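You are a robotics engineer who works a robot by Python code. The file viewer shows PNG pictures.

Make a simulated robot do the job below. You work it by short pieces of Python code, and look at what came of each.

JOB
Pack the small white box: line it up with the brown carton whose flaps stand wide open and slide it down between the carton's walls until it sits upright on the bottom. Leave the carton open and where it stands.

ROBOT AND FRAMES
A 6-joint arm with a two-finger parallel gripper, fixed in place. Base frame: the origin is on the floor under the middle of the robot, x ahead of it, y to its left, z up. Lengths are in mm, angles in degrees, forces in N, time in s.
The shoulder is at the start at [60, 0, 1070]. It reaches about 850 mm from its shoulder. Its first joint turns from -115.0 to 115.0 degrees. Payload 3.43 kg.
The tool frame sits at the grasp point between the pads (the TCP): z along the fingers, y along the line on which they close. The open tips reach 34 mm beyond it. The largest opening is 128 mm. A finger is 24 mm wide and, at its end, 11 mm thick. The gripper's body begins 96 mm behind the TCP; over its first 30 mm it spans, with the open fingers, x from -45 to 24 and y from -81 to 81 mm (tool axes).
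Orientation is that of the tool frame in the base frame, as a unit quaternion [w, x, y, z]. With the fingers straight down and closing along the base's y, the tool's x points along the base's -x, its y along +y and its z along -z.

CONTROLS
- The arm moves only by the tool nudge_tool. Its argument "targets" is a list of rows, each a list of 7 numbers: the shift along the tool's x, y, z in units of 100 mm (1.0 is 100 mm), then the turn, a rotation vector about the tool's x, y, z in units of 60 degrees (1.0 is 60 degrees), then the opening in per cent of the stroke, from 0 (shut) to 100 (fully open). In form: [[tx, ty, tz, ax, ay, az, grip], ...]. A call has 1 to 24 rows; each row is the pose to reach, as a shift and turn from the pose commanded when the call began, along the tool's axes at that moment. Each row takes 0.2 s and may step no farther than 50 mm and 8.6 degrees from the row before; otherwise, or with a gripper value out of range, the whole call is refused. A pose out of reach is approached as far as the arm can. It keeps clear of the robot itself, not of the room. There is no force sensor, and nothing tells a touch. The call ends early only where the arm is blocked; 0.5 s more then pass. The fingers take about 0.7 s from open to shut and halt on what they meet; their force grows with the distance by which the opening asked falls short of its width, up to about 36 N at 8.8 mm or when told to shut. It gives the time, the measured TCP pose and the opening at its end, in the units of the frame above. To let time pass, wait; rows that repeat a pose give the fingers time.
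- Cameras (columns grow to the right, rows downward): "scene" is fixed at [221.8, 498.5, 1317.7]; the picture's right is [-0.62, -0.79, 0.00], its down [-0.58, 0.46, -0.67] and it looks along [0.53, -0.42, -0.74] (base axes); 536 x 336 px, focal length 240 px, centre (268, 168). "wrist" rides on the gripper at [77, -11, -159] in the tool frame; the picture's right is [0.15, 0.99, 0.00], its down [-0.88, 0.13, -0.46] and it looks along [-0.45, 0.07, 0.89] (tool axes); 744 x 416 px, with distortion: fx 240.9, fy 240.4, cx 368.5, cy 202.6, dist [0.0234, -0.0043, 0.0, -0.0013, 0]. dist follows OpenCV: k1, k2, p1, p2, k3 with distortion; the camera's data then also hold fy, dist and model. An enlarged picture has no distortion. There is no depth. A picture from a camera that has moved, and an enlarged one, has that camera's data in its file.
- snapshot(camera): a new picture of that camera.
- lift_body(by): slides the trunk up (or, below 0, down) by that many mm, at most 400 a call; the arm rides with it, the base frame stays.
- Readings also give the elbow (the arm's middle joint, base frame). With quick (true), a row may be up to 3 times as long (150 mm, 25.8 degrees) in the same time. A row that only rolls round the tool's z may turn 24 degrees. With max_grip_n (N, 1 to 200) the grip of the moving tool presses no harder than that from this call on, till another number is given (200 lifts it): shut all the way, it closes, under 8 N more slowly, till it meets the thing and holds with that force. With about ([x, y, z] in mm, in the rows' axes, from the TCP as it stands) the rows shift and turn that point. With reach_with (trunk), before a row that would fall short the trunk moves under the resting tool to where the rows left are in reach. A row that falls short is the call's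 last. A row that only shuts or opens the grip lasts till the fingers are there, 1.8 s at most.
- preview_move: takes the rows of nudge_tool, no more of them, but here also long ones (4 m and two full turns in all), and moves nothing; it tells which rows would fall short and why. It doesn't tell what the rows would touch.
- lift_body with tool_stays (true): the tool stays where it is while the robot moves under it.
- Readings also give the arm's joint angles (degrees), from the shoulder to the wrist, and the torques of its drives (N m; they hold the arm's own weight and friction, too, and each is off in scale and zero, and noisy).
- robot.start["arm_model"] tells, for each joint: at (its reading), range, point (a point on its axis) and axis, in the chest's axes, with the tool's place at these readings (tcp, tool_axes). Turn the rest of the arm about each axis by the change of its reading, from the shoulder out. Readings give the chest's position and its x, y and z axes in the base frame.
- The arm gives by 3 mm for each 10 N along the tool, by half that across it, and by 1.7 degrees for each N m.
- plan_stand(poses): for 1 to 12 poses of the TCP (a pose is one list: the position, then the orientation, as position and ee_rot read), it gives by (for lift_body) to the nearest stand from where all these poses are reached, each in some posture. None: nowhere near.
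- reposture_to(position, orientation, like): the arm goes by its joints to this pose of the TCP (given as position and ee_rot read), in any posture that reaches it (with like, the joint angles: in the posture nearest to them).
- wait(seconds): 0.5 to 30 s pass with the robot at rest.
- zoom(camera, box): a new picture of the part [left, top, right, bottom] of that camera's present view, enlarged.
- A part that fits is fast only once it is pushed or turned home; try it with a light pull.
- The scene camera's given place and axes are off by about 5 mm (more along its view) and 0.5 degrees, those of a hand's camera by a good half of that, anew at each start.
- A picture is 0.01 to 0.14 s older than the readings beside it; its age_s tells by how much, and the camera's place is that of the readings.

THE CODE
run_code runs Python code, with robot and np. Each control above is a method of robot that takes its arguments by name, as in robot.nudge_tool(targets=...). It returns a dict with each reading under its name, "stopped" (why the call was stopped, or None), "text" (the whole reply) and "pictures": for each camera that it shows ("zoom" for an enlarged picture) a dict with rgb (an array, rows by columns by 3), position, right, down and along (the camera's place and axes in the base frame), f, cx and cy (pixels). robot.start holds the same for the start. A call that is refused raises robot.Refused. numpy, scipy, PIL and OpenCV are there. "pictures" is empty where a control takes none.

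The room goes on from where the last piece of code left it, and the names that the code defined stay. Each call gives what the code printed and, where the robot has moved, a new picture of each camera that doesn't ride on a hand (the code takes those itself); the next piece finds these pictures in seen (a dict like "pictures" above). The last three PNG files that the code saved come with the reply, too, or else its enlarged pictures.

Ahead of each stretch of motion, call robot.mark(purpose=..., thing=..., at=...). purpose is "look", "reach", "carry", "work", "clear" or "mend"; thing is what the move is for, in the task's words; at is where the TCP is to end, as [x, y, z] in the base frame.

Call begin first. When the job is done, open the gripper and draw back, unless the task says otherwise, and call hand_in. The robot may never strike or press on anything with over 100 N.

Request:
begin()

```text
The code runs in /workdir/runs/start0.
time_s: 0.0
position: [224.4, 323.6, 1063.2]
ee_rot: [0.0, -0.001, 1.0, 0.0]
finger_gap: 127.9
joint angles: [-63.0, 5.1, 0.0, 100.5, 0.0, 74.4, 63.0]
joint torques: [0.05, -10.44, 0.13, -6.02, 0.11, -0.11, -0.16]
elbow: [86.7, 56.2, 1362.1]
trunk travel left (down, up): [-750.0, 240.0]
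chest position: [0.8, 1.1, 1069.7]
chest axes: [[1.0, -0.0002, 0.0], [0.0002, 1.0, 0.0], [0.0, 0.0, 1.0]]
at 0 s; pictures: scene
```

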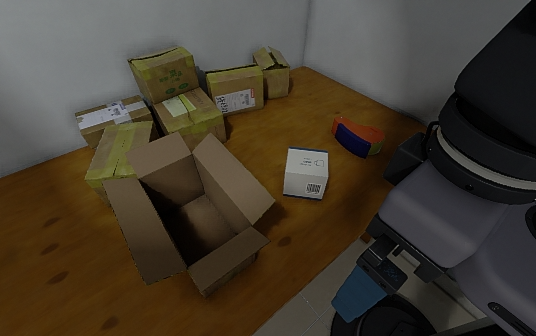

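```python
print(robot.start.keys())
print(robot.start['arm_model'])
from PIL import Image
for k,v in robot.start['pictures'].items(): print(k,{a:b for a,b in v.items() if a!='rgb'})
z1=robot.zoom(camera='scene',box=[85,115,295,310])
z2=robot.zoom(camera='scene',box=[265,130,345,215])
w=robot.snapshot(camera='wrist')
for r in (z1,z2,w):
    for k,v in r['pictures'].items(): print(k,v['rgb'].shape,{a:b for a,b in v.items() if a!='rgb'})
Image.fromarray(z1['pictures']['zoom']['rgb']).save('z1.png')
Image.fromarray(z2['pictures']['zoom']['rgb']).save('z2.png')
Image.fromarray(w['pictures']['wrist']['rgb']).save('w.png')
```

```text
dict_keys(['stopped', 'text', 'time_s', 'position', 'ee_rot', 'finger_gap', 'joint angles', 'joint torques', 'elbow', 'trunk travel left (down, up)', 'chest position', 'chest axes', 'pictures', 'arm_model'])
{'at': [-63.02, 5.13, 0.0, 100.52, 0.0, 74.35, 63.03], 'range': [[-112.0, 112.0], [-18.0, 155.0], [0.0, 0.0], [2.0, 147.0], [-164.0, 164.0], [-115.0, 115.0], [-172.0, 172.0]], 'point': [[60.0, 0.0, -100.0], [60.0, 0.0, 0.0], [63.6, 7.1, 88.7], [87.9, 54.7, 292.7], [134.5, 146.4, 300.2], [224.5, 323.2, 244.6], [224.5, 323.2, 174.6]], 'axis': [[0.0, 0.0, -1.0], [-0.8912, 0.4537, 0.0], [0.0, 0.0, 0.0], [-0.8912, 0.4537, 0.0], [0.4369, 0.8581, -0.2698], [-0.8912, 0.4537, 0.0], [0.0, -0.0001, -1.0]], 'slides': [False, False, False, False, False, False, False], 'tcp': [224.5, 323.1, -6.4], 'tool_axes': [[-1.0, 0.0002, 0.0], [0.0002, 1.0, -0.0001], [0.0, -0.0001, -1.0]]}
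scene {'position': array([ 221.8,  498.5, 1317.7]), 'right': array([-0.6189, -0.7854,  0.    ]), 'down': array([-0.5814,  0.4581, -0.6724]), 'along': array([ 0.5281, -0.4162, -0.7402]), 'f': 240.3, 'cx': 268.0, 'cy': 168.0, 'age_s': 0.068}
wrist {'position': array([ 147.8,  310.3, 1221.4]), 'right': array([-1.453e-01,  9.894e-01,  2.000e-04]), 'down': array([0.8804, 0.1292, 0.4563]), 'along': array([ 0.4514,  0.0665, -0.8898]), 'f': 240.9, 'cx': 368.5, 'cy': 202.6, 'fy': 240.4, 'dist': array([ 0.0234, -0.0043,  0.    , -0.0013,  0.    ]), 'model': 'radial', 'age_s': 0.041}
zoom (336, 536, 3) {'position': array([ 221.8,  498.5, 1317.7]), 'right': array([-0.6189, -0.7854,  0.    ]), 'down': array([-0.5814,  0.4581, -0.6724]), 'along': array([ 0.5281, -0.4162, -0.7402]), 'f': 414.1, 'cx': 402.4, 'cy': 91.3, 'age_s': 0.068}
zoom (336, 536, 3) {'position': array([ 221.8,  498.5, 1317.7]), 'right': array([-0.6189, -0.7854,  0.    ]), 'down': array([-0.5814,  0.4581, -0.6724]), 'along': array([ 0.5281, -0.4162, -0.7402]), 'f': 949.9, 'cx': 121.7, 'cy': 150.2, 'age_s': 0.068}
wrist (416, 744, 3) {'position': array([ 147.8,  310.3, 1221.4]), 'right': array([-1.453e-01,  9.894e-01,  2.000e-04]), 'down': array([0.8804, 0.1292, 0.4563]), 'along': array([ 0.4514,  0.0665, -0.8898]), 'f': 240.9, 'cx': 368.5, 'cy': 202.6, 'fy': 240.4, 'dist': array([ 0.0234, -0.0043,  0.    , -0.0013,  0.    ]), 'model': 'radial', 'age_s': 0.041}
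at 0 s; pictures: z1.png, z2.png, w.png
```

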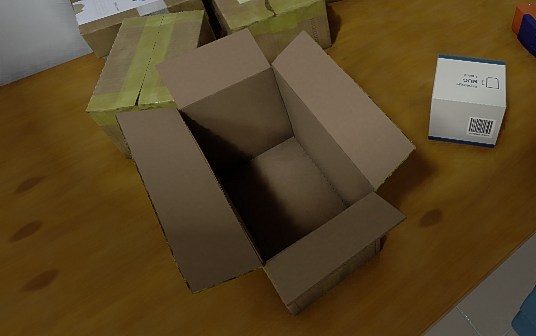

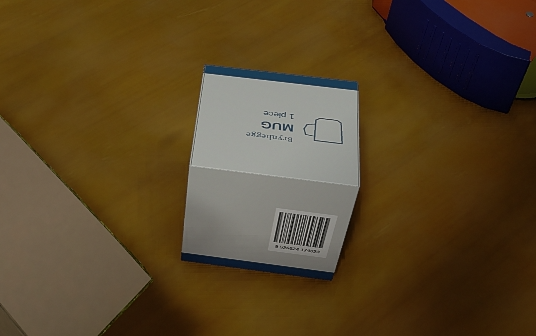

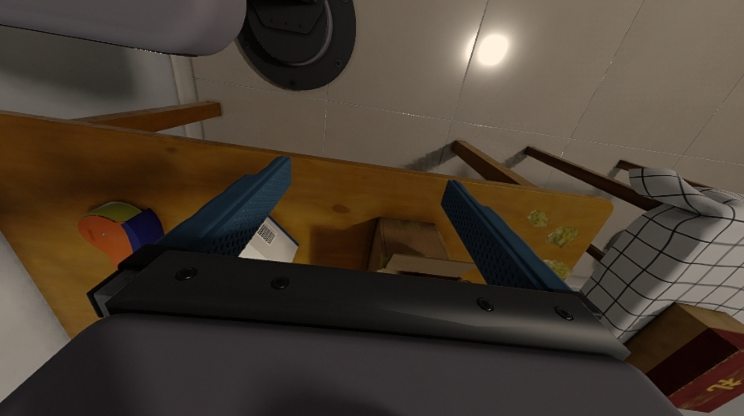

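```python
import cv2
def zoom(cam,box,name=None,up=2):
    r=robot.zoom(camera=cam,box=box); p=r['pictures']['zoom']
    if name:
        im=Image.fromarray(p['rgb']); im=im.resize((im.width*up,im.height*up),Image.BICUBIC); im.save(name)
    return p
def ray(p,u,v,up=1):
    u=(u+0.5)/up-0.5; v=(v+0.5)/up-0.5
    if 'dist' in p and p.get('dist') is not None:
        K=np.array([[p['f'],0,p['cx']],[0,p.get('fy',p['f']),p['cy']],[0,0,1]])
        x,y=cv2.undistortPoints(np.array([[[u,v]]],float),K,np.array(p['dist'],float))[0,0]
    else:
        x=(u-p['cx'])/p['f']; y=(v-p['cy'])/p.get('fy',p['f'])
    d=x*np.array(p['right'])+y*np.array(p['down'])+np.array(p['along'])
    return np.array(p['position'],float),d/np.linalg.norm(d)
def onz(r,z):
    o,d=r; return o+d*(z-o[2])/d[2]
def tri(*rs):
    A=np.zeros((3,3));b=np.zeros(3)
    for o,d in rs:
        M=np.eye(3)-np.outer(d,d);A+=M;b+=M@o
    X=np.linalg.solve(A,b)
    return X,[round(float(np.linalg.norm(np.cross(X-o,d))),1) for o,d in rs]
def proj(p,X,up=1):
    q=np.array(X,float)-p['position']; z=q@p['along']
    x=q@p['right']/z;y=q@p['down']/z
    if 'dist' in p and p.get('dist') is not None:
        k1,k2,p1,p2,k3=p['dist'];r2=x*x+y*y;s=1+k1*r2+k2*r2*r2+k3*r2**3
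        x,y=x*s+2*p1*x*y+p2*(r2+2*x*x), y*s+p1*(r2+2*y*y)+2*p2*x*y
    return np.array([(x*p['f']+p['cx']+0.5)*up-0.5,(y*p.get('fy',p['f'])+p['cy']+0.5)*up-0.5])
np.set_printoptions(precision=1,suppress=True)
wa=zoom('wrist',[220,180,370,270],'wa.png')
wb=zoom('wrist',[350,195,500,285],'wb.png')
sa=zoom('scene',[170,200,310,300],'sa.png')
for p in (wa,wb,sa): print(p['rgb'].shape,p['f'],p['cx'],p['cy'])
```

```text
(417, 744, 3) 1115.6 708.5 104.6
(417, 744, 3) 1116.6 111.4 35.2
(336, 536, 3) 807.5 362.1 -107.5
at 0 s; pictures: wa.png, wb.png, sa.png
```

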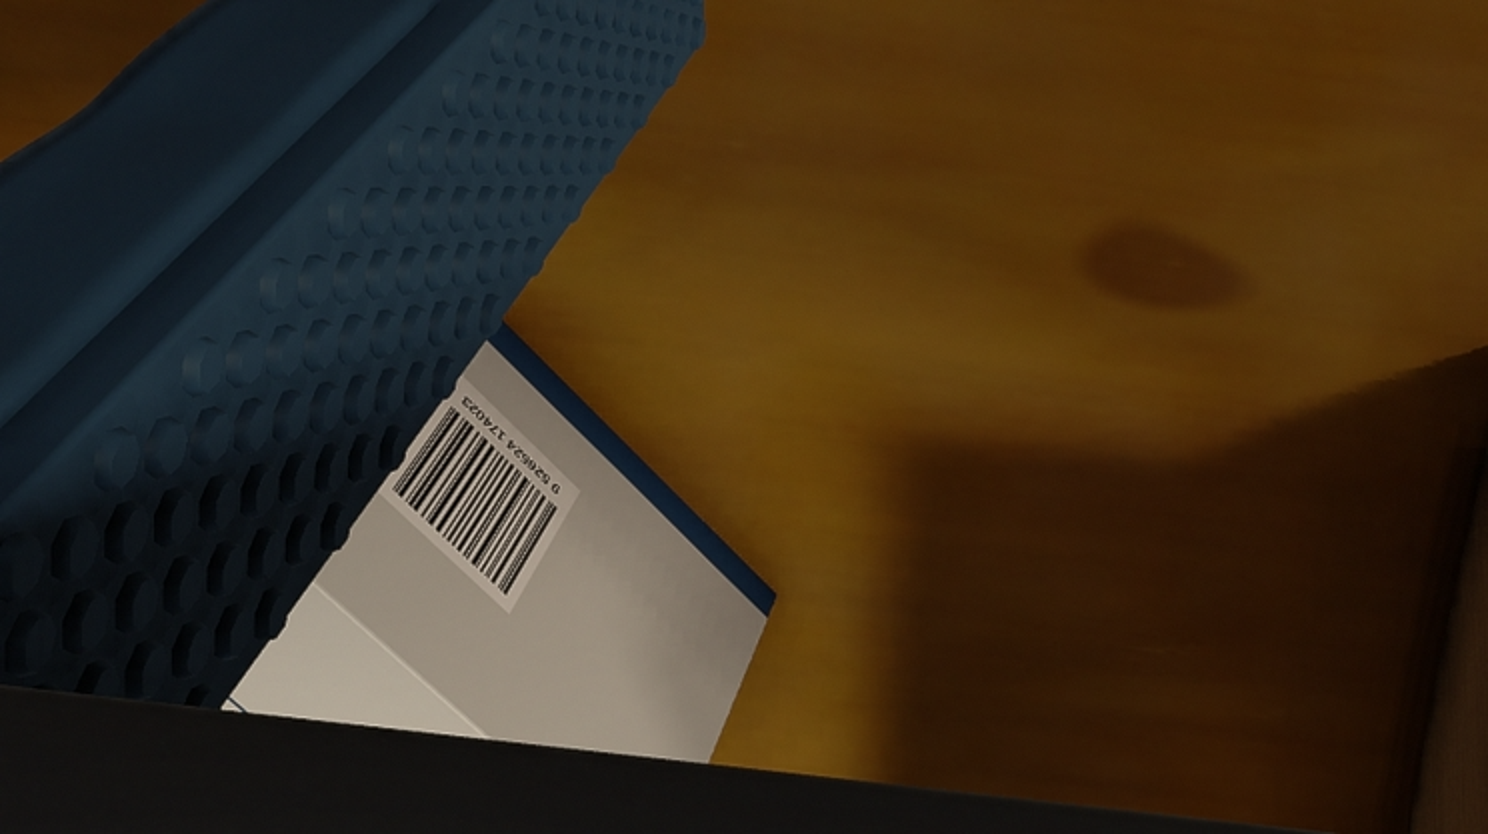

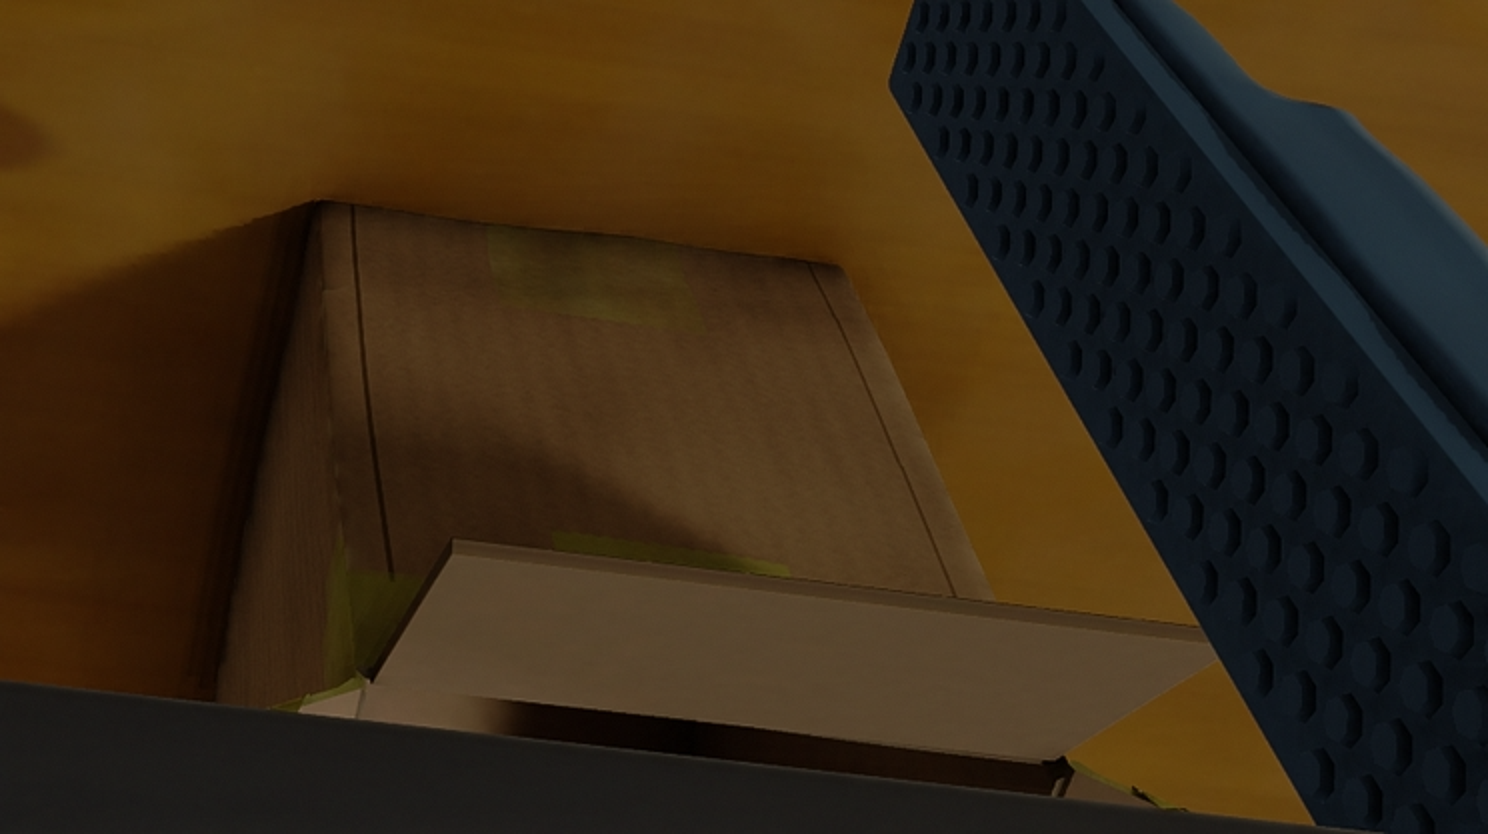

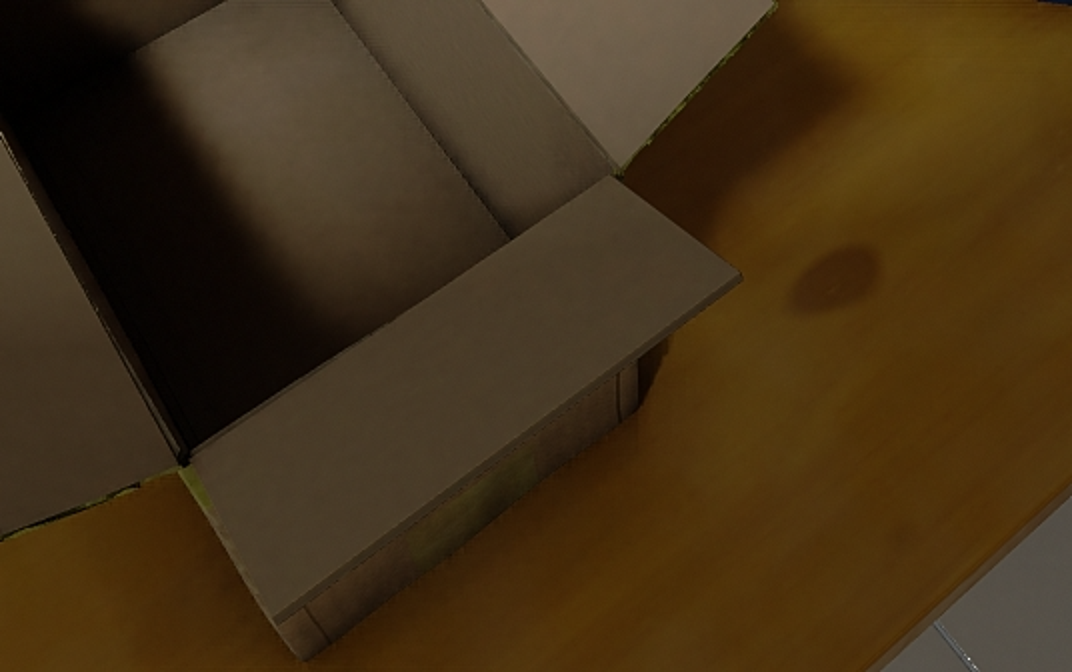

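```python
print('knot',tri(ray(wa,1163,268,2),ray(sa,835,280,2)))
print('carton bot R',tri(ray(wb,316,201,2),ray(sa,640,410,2)))
print('carton bot L',tri(ray(wb,843,266,2),ray(sa,303,661,2)))
print('flap R',tri(ray(wb,453,540,2),ray(sa,742,277,2)))
print('rim R',tri(ray(wb,370,682,2),ray(sa,617,176,2)))
print('rim L',tri(ray(wb,1063,760,2),ray(sa,185,459,2)))
z2p=z2['pictures']['zoom']
print('box bot',tri(ray(wa,776,595,2),ray(z2p,181,260)))
sb=zoom('scene',[272,140,340,205],'sb.png',3)
sc=zoom('scene',[125,125,245,225],'sc.png',3)
sd=zoom('scene',[95,165,215,295],'sd.png',3)
```

```text
knot (array([418.2, 289.4, 728.5]), [5.5, 5.5])
carton bot R (array([424. , 378.7, 731.1]), [6.1, 6.1])
carton bot L (array([425.4, 515.9, 729.9]), [4.7, 4.7])
flap R (array([363.4, 381.5, 940. ]), [4.4, 4.4])
rim R (array([420.1, 380.6, 910. ]), [5.2, 5.2])
rim L (array([423. , 511.5, 908.3]), [3.9, 3.9])
box bot (array([529.9, 197.3, 732.2]), [6.9, 6.9])
at 0 s; pictures: sb.png, sc.png, sd.png
```

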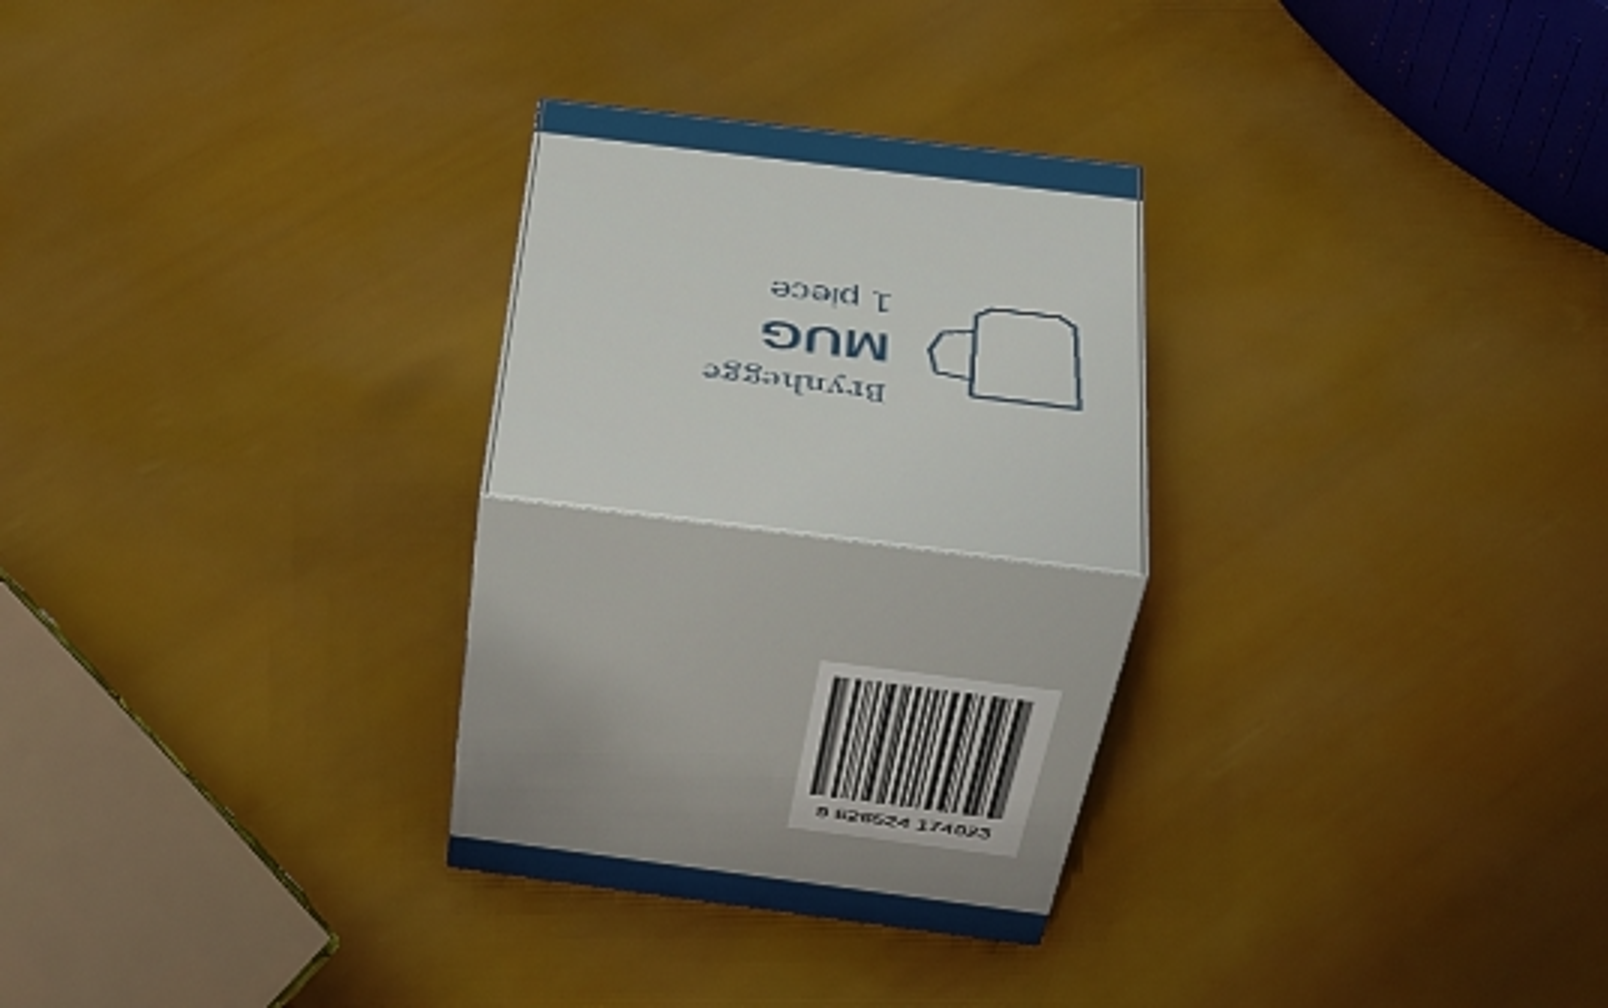

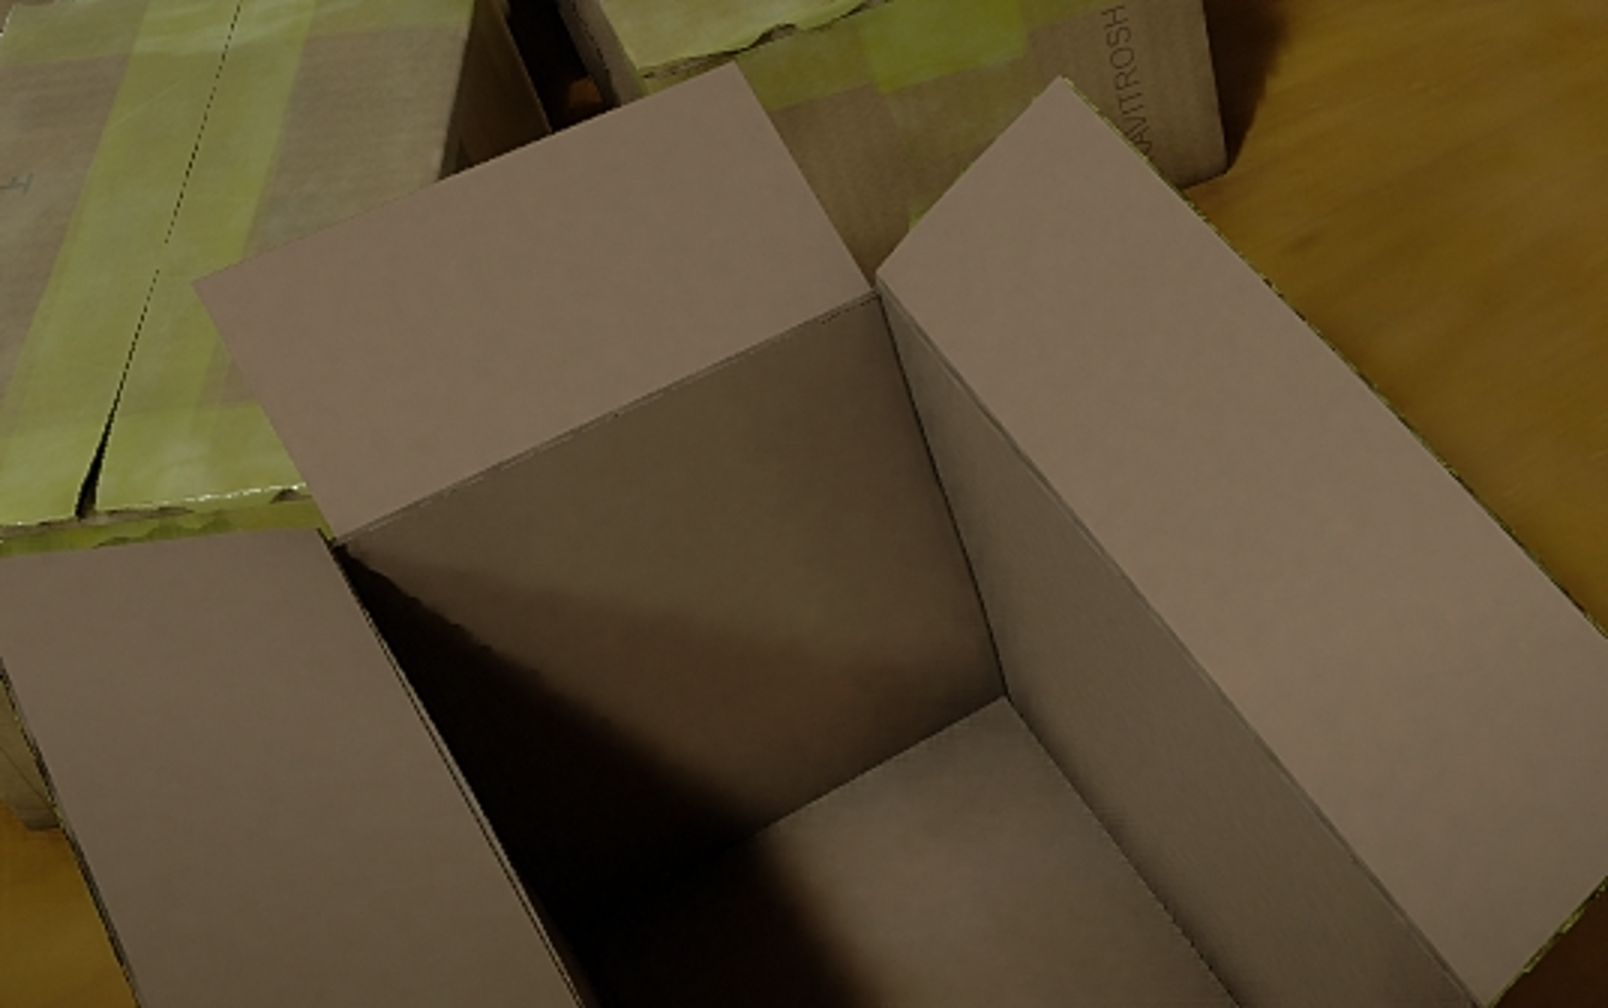

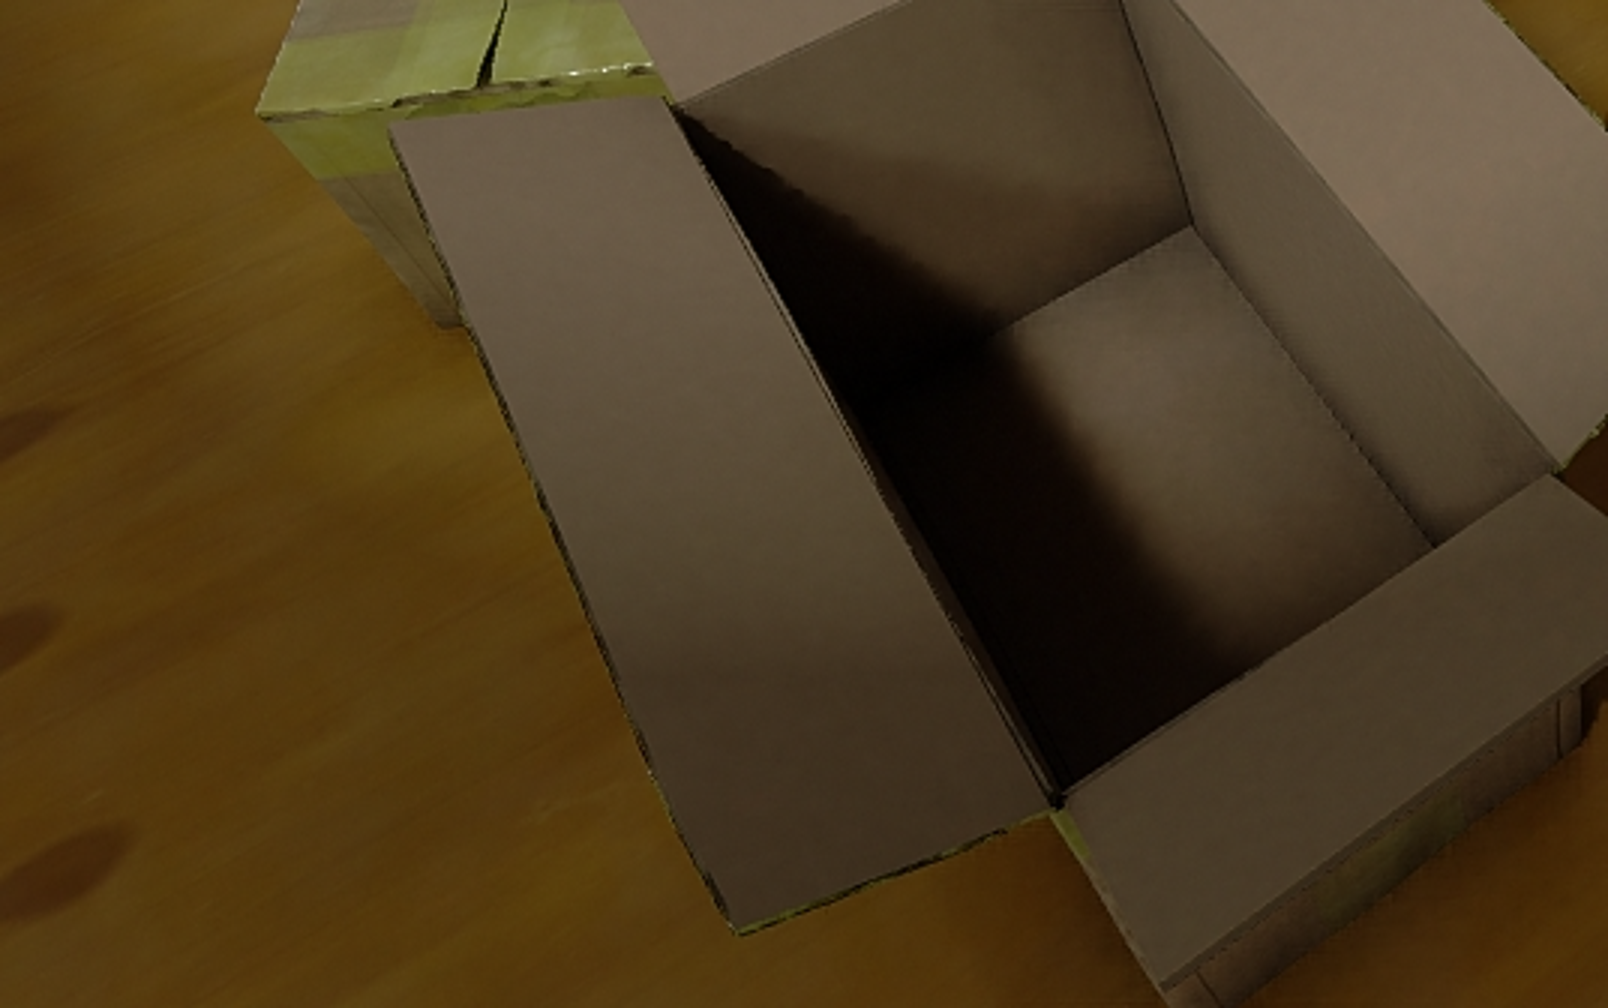

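```python
for T in (720,730,740):
    B0=onz(ray(sb,447,866,3),T);B1=onz(ray(sb,1040,943,3),T)
    # height
    def h(B,r):
        return tri((B,np.array([0,0,1.])),r)
    t0=h(B0,ray(sb,482,493,3));t1=h(B1,ray(sb,1148,576,3))
    H=(t0[0][2]+t1[0][2])/2
    P=[onz(ray(sb,u,v,3),H) for u,v in [(482,493),(1148,576),(1142,166),(539,98)]]
    print(T,B0,B1,t0,t1)
    print(P,[round(np.linalg.norm(P[i]-P[(i+1)%4]),1) for i in range(4)],[round(np.degrees(np.arctan2(*(P[(i+1)%4]-P[i])[1::-1])),1) for i in range(4)],np.mean(P,0))
for Z in (905,910,915):
    C=[onz(r,Z) for r in (ray(sa,617,176,2),ray(sa,185,459,2),ray(sc,335,544,3),ray(sc,878,290,3))]
    print(Z,C,[round(np.linalg.norm(C[i]-C[(i+1)%4]),1) for i in range(4)],[round(np.degrees(np.arctan2(*(C[(i+1)%4]-C[i])[1::-1])),1) for i in range(4)],np.mean(C,0))
print(onz(ray(sc,1005,695,3),733),onz(ray(sa,510,238,2),733))
print(onz(ray(sa,640,410,2),730),onz(ray(sa,303,661,2),730))
```

```text
720 [530.5 197.5 720. ] [446.  119.5 720. ] (array([530.2, 197.1, 830.8]), [0.5, 0.5]) (array([445.8, 119.4, 830. ]), [0.2, 0.2])
[array([530.1, 196.5, 830.4]), array([445.4, 119.6, 830.4]), array([515.1,  44.4, 830.4]), array([599.8, 121.4, 830.4])] [np.float64(114.4), np.float64(102.5), np.float64(114.5), np.float64(102.5)] [np.float64(-137.7), np.float64(-47.2), np.float64(42.2), np.float64(132.9)] [522.6 120.5 830.4]
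730 [525.4 202.5 730. ] [442.2 125.8 730. ] (array([525. , 202.2, 838.9]), [0.5, 0.5]) (array([442. , 125.7, 838.2]), [0.2, 0.2])
[array([524.9, 201.6, 838.6]), array([441.7, 125.9, 838.6]), array([510.2,  52. , 838.6]), array([593.5, 127.7, 838.6])] [np.float64(112.5), np.float64(100.8), np.float64(112.6), np.float64(100.8)] [np.float64(-137.7), np.float64(-47.2), np.float64(42.2), np.float64(132.9)] [517.6 126.8 838.6]
740 [520.2 207.5 740. ] [438.5 132.2 740. ] (array([519.8, 207.2, 847.1]), [0.5, 0.5]) (array([438.3, 132.1, 846.3]), [0.2, 0.2])
[array([519.8, 206.6, 846.7]), array([437.9, 132.3, 846.7]), array([505.3,  59.6, 846.7]), array([587.2, 134. , 846.7])] [np.float64(110.6), np.float64(99.1), np.float64(110.6), np.float64(99.1)] [np.float64(-137.7), np.float64(-47.2), np.float64(42.2), np.float64(132.9)] [512.5 133.1 846.7]
905 [array([417.8, 382.8, 905. ]), array([420.9, 513.6, 905. ]), array([669.3, 513.6, 905. ]), array([668.6, 383. , 905. ])] [np.float64(130.8), np.float64(248.4), np.float64(130.6), np.float64(250.8)] [np.float64(88.6), np.float64(-0.0), np.float64(-90.3), np.float64(-180.0)] [544.2 448.2 905. ]
910 [array([415.4, 384.2, 910. ]), array([418.5, 513.4, 910. ]), array([663.9, 513.4, 910. ]), array([663.2, 384.4, 910. ])] [np.float64(129.2), np.float64(245.4), np.float64(129.0), np.float64(247.7)] [np.float64(88.6), np.float64(-0.0), np.float64(-90.3), np.float64(-180.0)] [540.3 448.9 910. ]
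915 [array([413.1, 385.6, 915. ]), array([416.1, 513.2, 915. ]), array([658.5, 513.2, 915. ]), array([657.7, 385.8, 915. ])] [np.float64(127.6), np.float64(242.4), np.float64(127.4), np.float64(244.7)] [np.float64(88.6), np.float64(-0.0), np.float64(-90.3), np.float64(-180.0)] [536.4 449.5 915. ]
[673.9 383.  733. ] [503.6 383.  733. ]
[419.1 382.2 730. ] [421.  518.3 730. ]
at 0 s; pictures: none, as the robot has not moved
```

```python
from scipy.spatial.transform import Rotation as Rot, Slerp
def Rtool(close_deg,lean=0):
    a=np.radians(close_deg); y=np.array([np.cos(a),np.sin(a),0]); z=np.array([0,0,-1.]); x=np.cross(y,z)
    return Rot.from_matrix(np.c_[x,y,z])*Rot.from_euler('y',lean,degrees=True)  # lean>0: fingers point toward tool +x
def quat(R):
    q=R.as_quat(); return [float(q[3]),*map(float,q[:3])]
print(Rtool(0,15).as_matrix().round(2).tolist())
for lean in (0,8,12,15,18,22):
  for x,y in ((508,449),(520,449),(508,462),(540,449)):
    r=robot.plan_stand(poses=[[x,y,z]+quat(Rtool(0,lean)) for z in (830,940,1060)])
    print(lean,x,y,r['text'][:150].replace('\n',' '))
g=zoom('scene',[320,120,536,336],'g.png',3)
s2=zoom('scene',[180,125,290,235],'s2.png',3)
```

```text
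[[0.0, 1.0, 0.0], [0.97, 0.0, 0.26], [0.26, 0.0, -0.97]]
0 508 449 by: None
0 520 449 by: None
0 508 462 by: None
0 540 449 by: None
8 508 449 by: None
8 520 449 by: None
8 508 462 by: None
8 540 449 by: None
12 508 449 by: None
12 520 449 by: None
12 508 462 by: None
12 540 449 by: None
15 508 449 by: None
15 520 449 by: None
15 508 462 by: None
15 540 449 by: None
18 508 449 by: None
18 520 449 by: None
18 508 462 by: None
18 540 449 by: None
22 508 449 by: None
22 520 449 by: None
22 508 462 by: None
22 540 449 by: None
at 0 s; pictures: scene, g.png, s2.png
```

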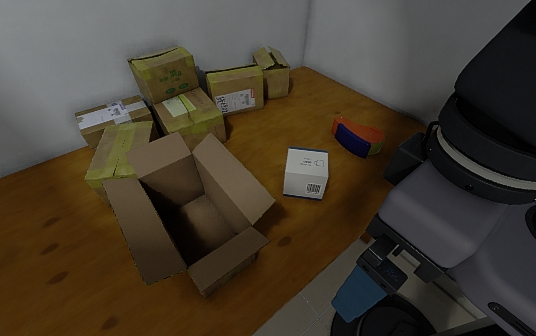

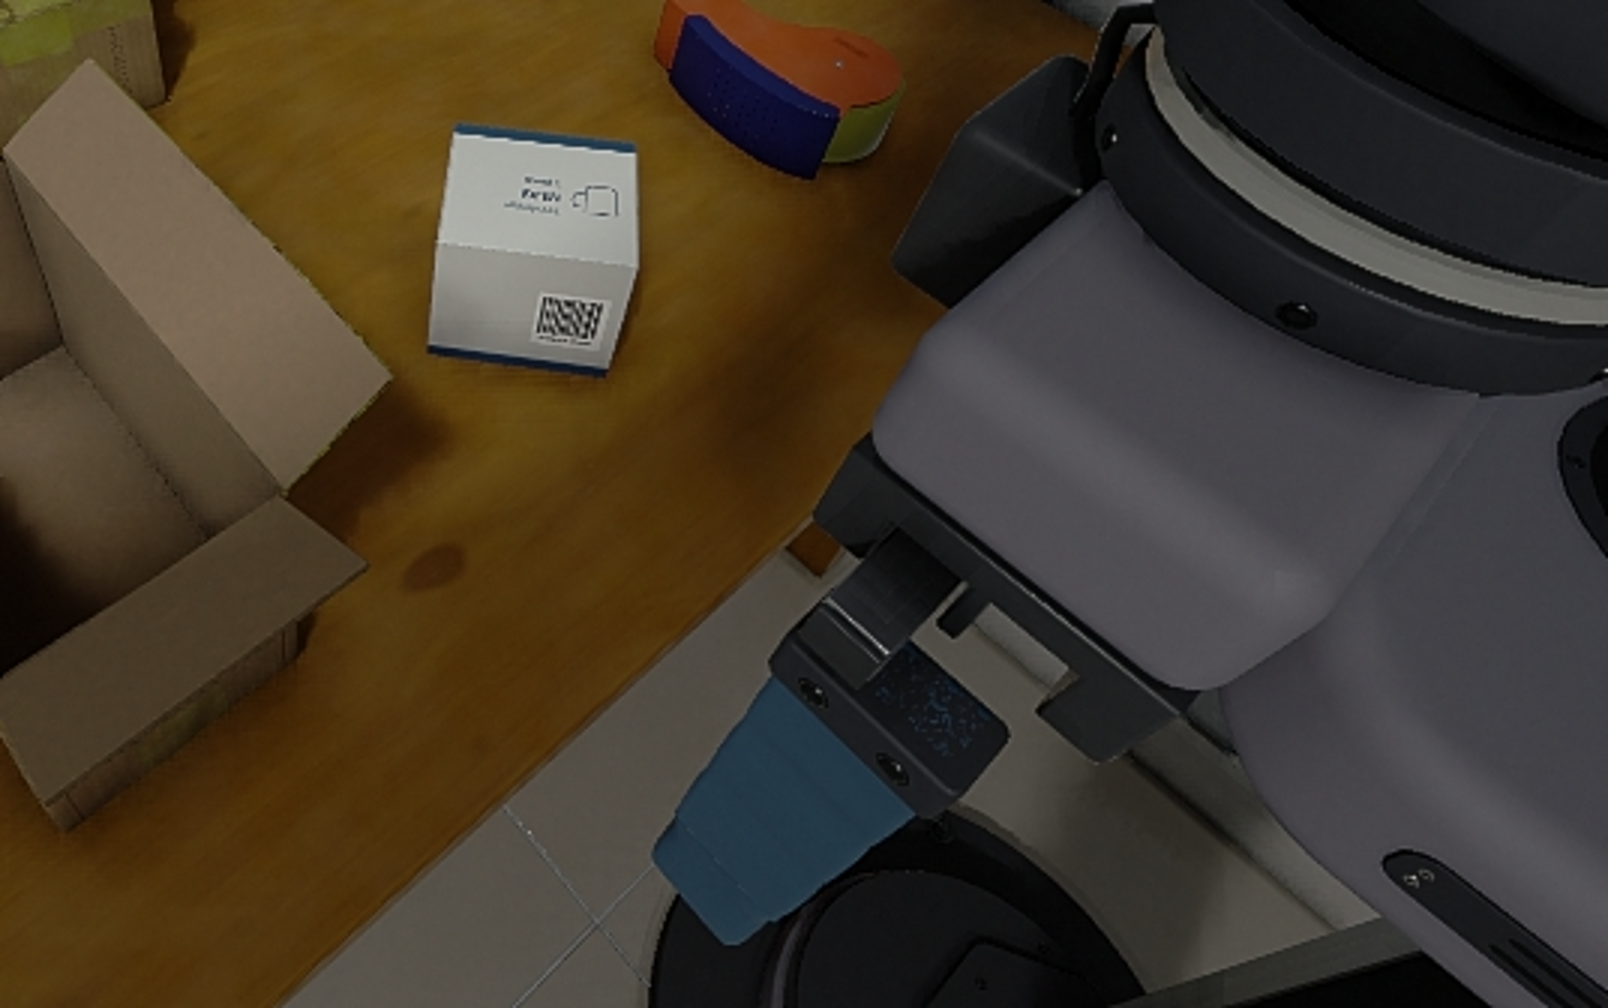

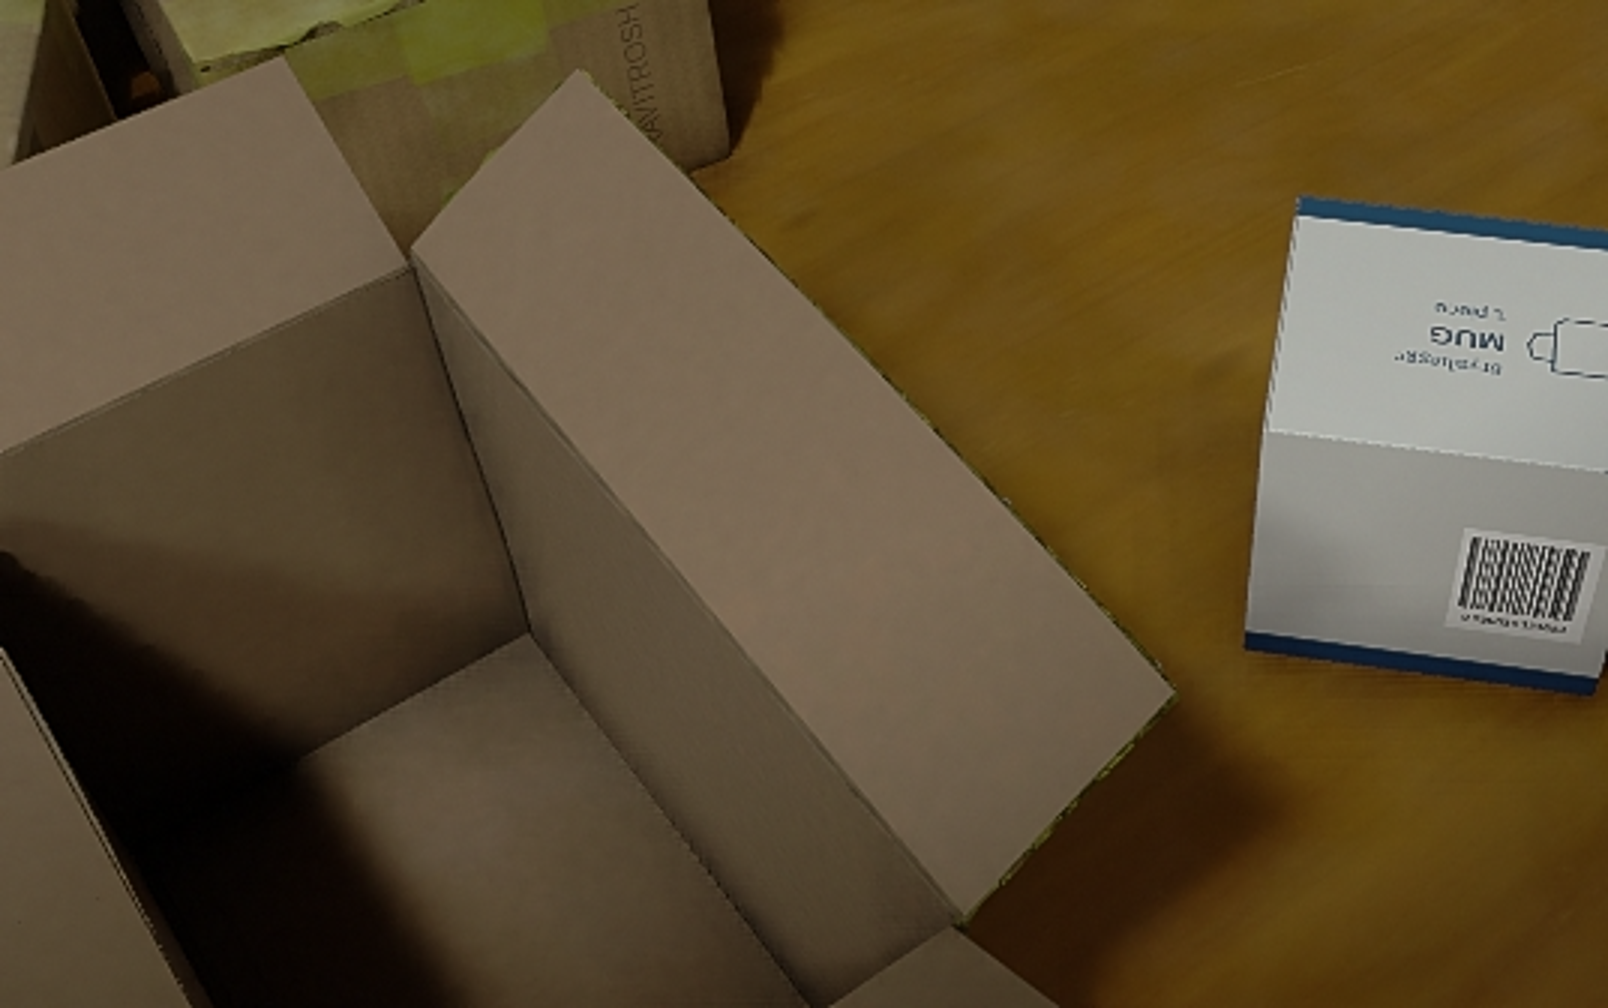

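```python
print(robot.plan_stand(poses=[[518,127,830]+quat(Rtool(42.2,0))]))
p_cmd=np.array(robot.start['position'],float); q=robot.start['ee_rot']; R_cmd=Rot.from_quat([q[1],q[2],q[3],q[0]])
def row(p,R,g,p0=None,R0=None):
    p0=p_cmd if p0 is None else p0; R0=R_cmd if R0 is None else R0
    return [*map(float,R0.inv().apply(np.array(p,float)-p0)/100),*map(float,np.degrees((R0.inv()*R).as_rotvec())/60),float(g)]
for lean in (0,12,18,25):
    for x,y in ((508,449),):
        print(lean,robot.plan_stand(poses=[[x,y,830]+quat(Rtool(0,lean))])['text'])
        print(robot.preview_move(targets=[row([x,y,1000],Rtool(0,lean),100),row([x,y,830],Rtool(0,lean),100)])['text'])
def onplane(r,ax,val):
    o,d=r; return o+d*(val-o[ax])/d[ax]
print('right flap',onplane(ray(s2,1172,690,3),0,417),onplane(ray(s2,963,918,3),0,417),onplane(ray(s2,580,70,3),0,664),onplane(ray(s2,412,247,3),0,664))
print('left flap',onplane(ray(sd,735,932,3),0,417),onplane(ray(sd,1050,808,3),0,417),onplane(ray(sd,392,124,3),0,664),onplane(ray(sd,665,97,3),0,664))
print('near flap',onplane(ray(sa,742,277,2),1,384))
```

```text
{'stopped': None, 'text': 'by: 0.0', 'by': 0.0, 'pictures': {}}
0 by: None
would fall short: row 1, 2 (row 1: the arm is stretched; short by 67.0 mm and 18.0 degrees; no clear posture reaches the last pose from here; it does with the tool turned by [30.0, 0.0, 0.0] degrees about the base axes; with reach_with the robot looks for a place from which the rows are in reach)
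12 by: None
would fall short: row 1, 2 (row 1: the arm is stretched; short by 29.0 mm and 8.0 degrees; another posture of the arm reaches the last pose; with reach_with the robot looks for a place from which the rows are in reach)
18 by: None
every row is in reach
25 by: 0.0
every row is in reach
right flap [417.  327.8 942.5] [417.  382.5 909.7] [664.  326.9 945.8] [664.  383.1 914.7]
left flap [417.  570.3 945. ] [417.  515.3 912.9] [664.  571.  946.8] [664.  514.3 915.7]
near flap [360.1 384.  938.4]
at 0 s; pictures: scene
```

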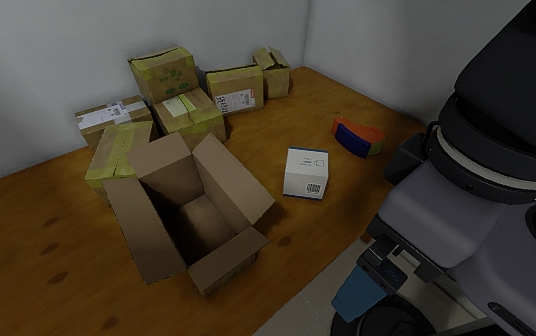

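```python
def totool(X,p=None,R=None):
    p=p_cmd if p is None else p; R=R_cmd if R is None else R
    return R.inv().apply(np.array(X)-p)
for name,(u,v),ys in [('tipA',(655,855),(64,75)),('tipB',(730,943),(64,75)),('fbaseA',(772,665),(81,)),('fbaseB',(935,818),(81,)),('railA',(815,515),(50,60,70)),('railB',(1100,762),(50,60,70)),('railtopA',(868,435),(50,60,70)),('housA',(873,430),(45,55)),('housA2',(920,340),(45,55)),('blk low',(895,268),(0,10,20)),('blk mid',(965,120),(-10,0,20)),('blk top',(1060,58),(-10,0,20)),('blk r',(1080,192),(10,20,30)),('blk lowr',(950,305),(10,20,30)),('ring',(1100,130),(0,20))]:
    print(name,[totool(onplane(ray(g,u,v,3),1,323.6+y)) for y in ys])
for z in (830,940,1060):
  for lean in (10,12,14,16,18,20,22):
    ok=[]
    for y in (440,450,460,470,480):
        t=robot.preview_move(targets=[row([450,380,z],Rtool(0,lean),100),row([508,y,z],Rtool(0,lean),100)])['text']
        w=np.array([508,y,z])-Rtool(0,lean).apply([0,0,251])
        ok.append((y,int(np.linalg.norm(w-[60,0,1070])),'ok' if 'every' in t else 'NO'))
    print(z,lean,ok)
```

```text
tipA [array([-9. , 64. , 83.6]), array([-7.8, 75. , 50.1])]
tipB [array([16.7, 64. , 84.2]), array([15.3, 75. , 50.6])]
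fbaseA [array([-10.4,  81. , -75.4])]
fbaseB [array([ 18.3,  81. , -76.5])]
railA [array([-22.9,  50. , -69.7]), array([-20.9,  60. , -84.5]), array([-18.9,  70. , -99.3])]
railB [array([ 30.3,  50.1, -69.3]), array([ 28.1,  60.1, -84.1]), array([ 25.8,  70.1, -99. ])]
railtopA [array([-22.6,  50. , -97.1]), array([ -20.6,   60. , -109.7]), array([ -18.6,   70. , -122.3])]
housA [array([-23.3,  45. , -92.7]), array([ -21.4,   55. , -105.2])]
housA2 [array([ -24.5,   45. , -116.7]), array([ -22.4,   55. , -127.3])]
blk low [array([-44.7,  -0.1, -81.6]), array([-42.1,   9.9, -91.4]), array([ -39.4,   19.9, -101.3])]
blk mid [array([ -49.2,  -10.1, -112.9]), array([ -46.4,   -0.1, -120.5]), array([ -40.9,   19.9, -135.8])]
blk top [array([ -40.5,  -10.1, -133.2]), array([ -38.2,   -0.1, -139.8]), array([ -33.5,   19.9, -152.9])]
blk r [array([ -23.3,   10. , -127.5]), array([ -21.8,   20. , -135.2]), array([ -20.2,   30. , -142.9])]
blk lowr [array([-30.5,   9.9, -91.6]), array([ -28.5,   19.9, -101.5]), array([ -26.5,   29.9, -111.4])]
ring [array([ -27.6,   -0.1, -131.9]), array([ -24.2,   20. , -145.9])]
830 10 [(440, 598, 'ok'), (450, 604, 'ok'), (460, 611, 'NO'), (470, 618, 'NO'), (480, 625, 'NO')]
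830 12 [(440, 592, 'ok'), (450, 599, 'ok'), (460, 605, 'ok'), (470, 612, 'NO'), (480, 619, 'NO')]
830 14 [(440, 586, 'ok'), (450, 593, 'ok'), (460, 600, 'ok'), (470, 606, 'ok'), (480, 613, 'NO')]
830 16 [(440, 581, 'ok'), (450, 587, 'ok'), (460, 594, 'ok'), (470, 601, 'ok'), (480, 607, 'ok')]
830 18 [(440, 576, 'ok'), (450, 582, 'ok'), (460, 589, 'ok'), (470, 595, 'ok'), (480, 602, 'ok')]
830 20 [(440, 571, 'ok'), (450, 577, 'ok'), (460, 583, 'ok'), (470, 590, 'ok'), (480, 596, 'ok')]
830 22 [(440, 566, 'ok'), (450, 572, 'ok'), (460, 578, 'ok'), (470, 584, 'ok'), (480, 591, 'ok')]
940 10 [(440, 609, 'NO'), (450, 616, 'NO'), (460, 622, 'NO'), (470, 629, 'NO'), (480, 636, 'NO')]
940 12 [(440, 603, 'ok'), (450, 610, 'NO'), (460, 616, 'NO'), (470, 623, 'NO'), (480, 630, 'NO')]
940 14 [(440, 597, 'ok'), (450, 604, 'ok'), (460, 610, 'NO'), (470, 617, 'NO'), (480, 624, 'NO')]
940 16 [(440, 592, 'ok'), (450, 598, 'ok'), (460, 604, 'ok'), (470, 611, 'NO'), (480, 617, 'NO')]
940 18 [(440, 586, 'ok'), (450, 592, 'ok'), (460, 598, 'ok'), (470, 605, 'ok'), (480, 611, 'NO')]
940 20 [(440, 580, 'ok'), (450, 586, 'ok'), (460, 593, 'ok'), (470, 599, 'ok'), (480, 606, 'ok')]
940 22 [(440, 575, 'ok'), (450, 581, 'ok'), (460, 587, 'ok'), (470, 593, 'ok'), (480, 600, 'ok')]
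1060 10 [(440, 643, 'NO'), (450, 649, 'NO'), (460, 656, 'NO'), (470, 662, 'NO'), (480, 668, 'NO')]
1060 12 [(440, 637, 'NO'), (450, 643, 'NO'), (460, 649, 'NO'), (470, 656, 'NO'), (480, 662, 'NO')]
1060 14 [(440, 631, 'NO'), (450, 637, 'NO'), (460, 643, 'NO'), (470, 650, 'NO'), (480, 656, 'NO')]
1060 16 [(440, 625, 'NO'), (450, 631, 'NO'), (460, 637, 'NO'), (470, 644, 'NO'), (480, 650, 'NO')]
1060 18 [(440, 619, 'NO'), (450, 625, 'NO'), (460, 631, 'NO'), (470, 637, 'NO'), (480, 644, 'NO')]
1060 20 [(440, 614, 'NO'), (450, 619, 'NO'), (460, 625, 'NO'), (470, 631, 'NO'), (480, 638, 'NO')]
1060 22 [(440, 608, 'NO'), (450, 614, 'NO'), (460, 619, 'NO'), (470, 625, 'NO'), (480, 631, 'NO')]
at 0 s; pictures: scene
```

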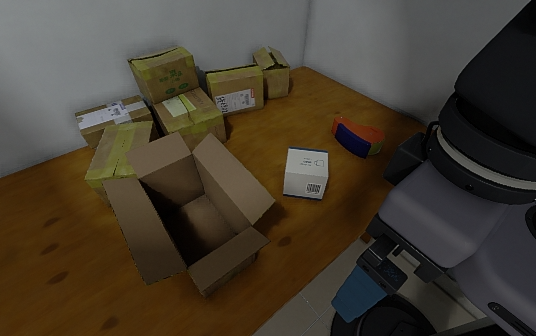

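```python
from scipy.interpolate import CubicSpline
LEAN=18
last=robot.start
def ease(n): 
    t=np.arange(1,n+1)/n; return 0.5-0.5*np.cos(np.pi*t)
def poses_line(p1,R1,n):
    sl=Slerp([0,1],Rot.concatenate([R_cmd,R1]))
    return [(p_cmd+(np.array(p1,float)-p_cmd)*s,sl(min(1,s))) for s in ease(n)]
def rows_of(poses,g):
    gs=g if hasattr(g,'__len__') else [g]*len(poses)
    return [row(p,R,gg) for (p,R),gg in zip(poses,gs)]
def steps(poses):
    ps=[(p_cmd,R_cmd)]+poses
    return max(np.linalg.norm(a[0]-b[0]) for a,b in zip(ps,ps[1:])),max(np.degrees((a[1].inv()*b[1]).magnitude()) for a,b in zip(ps,ps[1:]))
def meas(r):
    q=r['ee_rot']; return np.array(r['position'],float),Rot.from_quat([q[1],q[2],q[3],q[0]])
def run(poses,g,**kw):
    global p_cmd,R_cmd,last
    r=robot.nudge_tool(targets=rows_of(poses,g),**kw)
    p_cmd,R_cmd=np.array(poses[-1][0],float),poses[-1][1]; last=r
    pm,Rm=meas(r)
    print(r['text']); print('err',pm-p_cmd,np.degrees((Rm*R_cmd.inv()).as_rotvec()).round(2).tolist())
    return r
Rg=Rtool(42.2,LEAN)
pg=np.array([513,131,836.]); pre=pg-Rg.apply([0,0,88])
P=poses_line(pre,Rg,15); print(pre,steps(P))
pv=robot.preview_move(targets=rows_of(P,100))['text']; print(pv)
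if 'every row' in pv:
    robot.mark(purpose='reach',thing='small white box',at=[round(float(v)) for v in pg])
    run(P,100)
    w1=robot.snapshot(camera='wrist')['pictures']['wrist']; pose1=meas(last)
    Image.fromarray(w1['rgb']).resize((1488,832),Image.BICUBIC).save('w1.png')
```

```text
[531.3 110.9 919.7] (np.float64(41.814225293991456), np.float64(5.330615441829817))
every row is in reach
time_s: 3.4
position: [530.6, 109.4, 919.2]
ee_rot: [-0.145, 0.4, 0.903, 0.063]
finger_gap: 127.9
joint angles: [-5.7, 45.3, 0.0, 69.5, 14.7, 76.7, 48.6]
joint torques: [-0.37, -19.17, 0.17, -5.5, 0.4, 0.03, -0.17]
elbow: [294.4, 22.4, 1252.1]
joints allow a turn about the tool's z of: [120.0, -220.0]
trunk travel left (down, up): [-750.0, 240.0]
chest position: [0.7, 1.2, 1069.7]
chest axes: [[1.0, 0.0, 0.0001], [0.0, 1.0, -0.0001], [-0.0001, 0.0001, 1.0]]
err [-0.7 -1.5 -0.5] [0.05, 0.22, 0.04]
at 3 s; pictures: scene, w1.png
```

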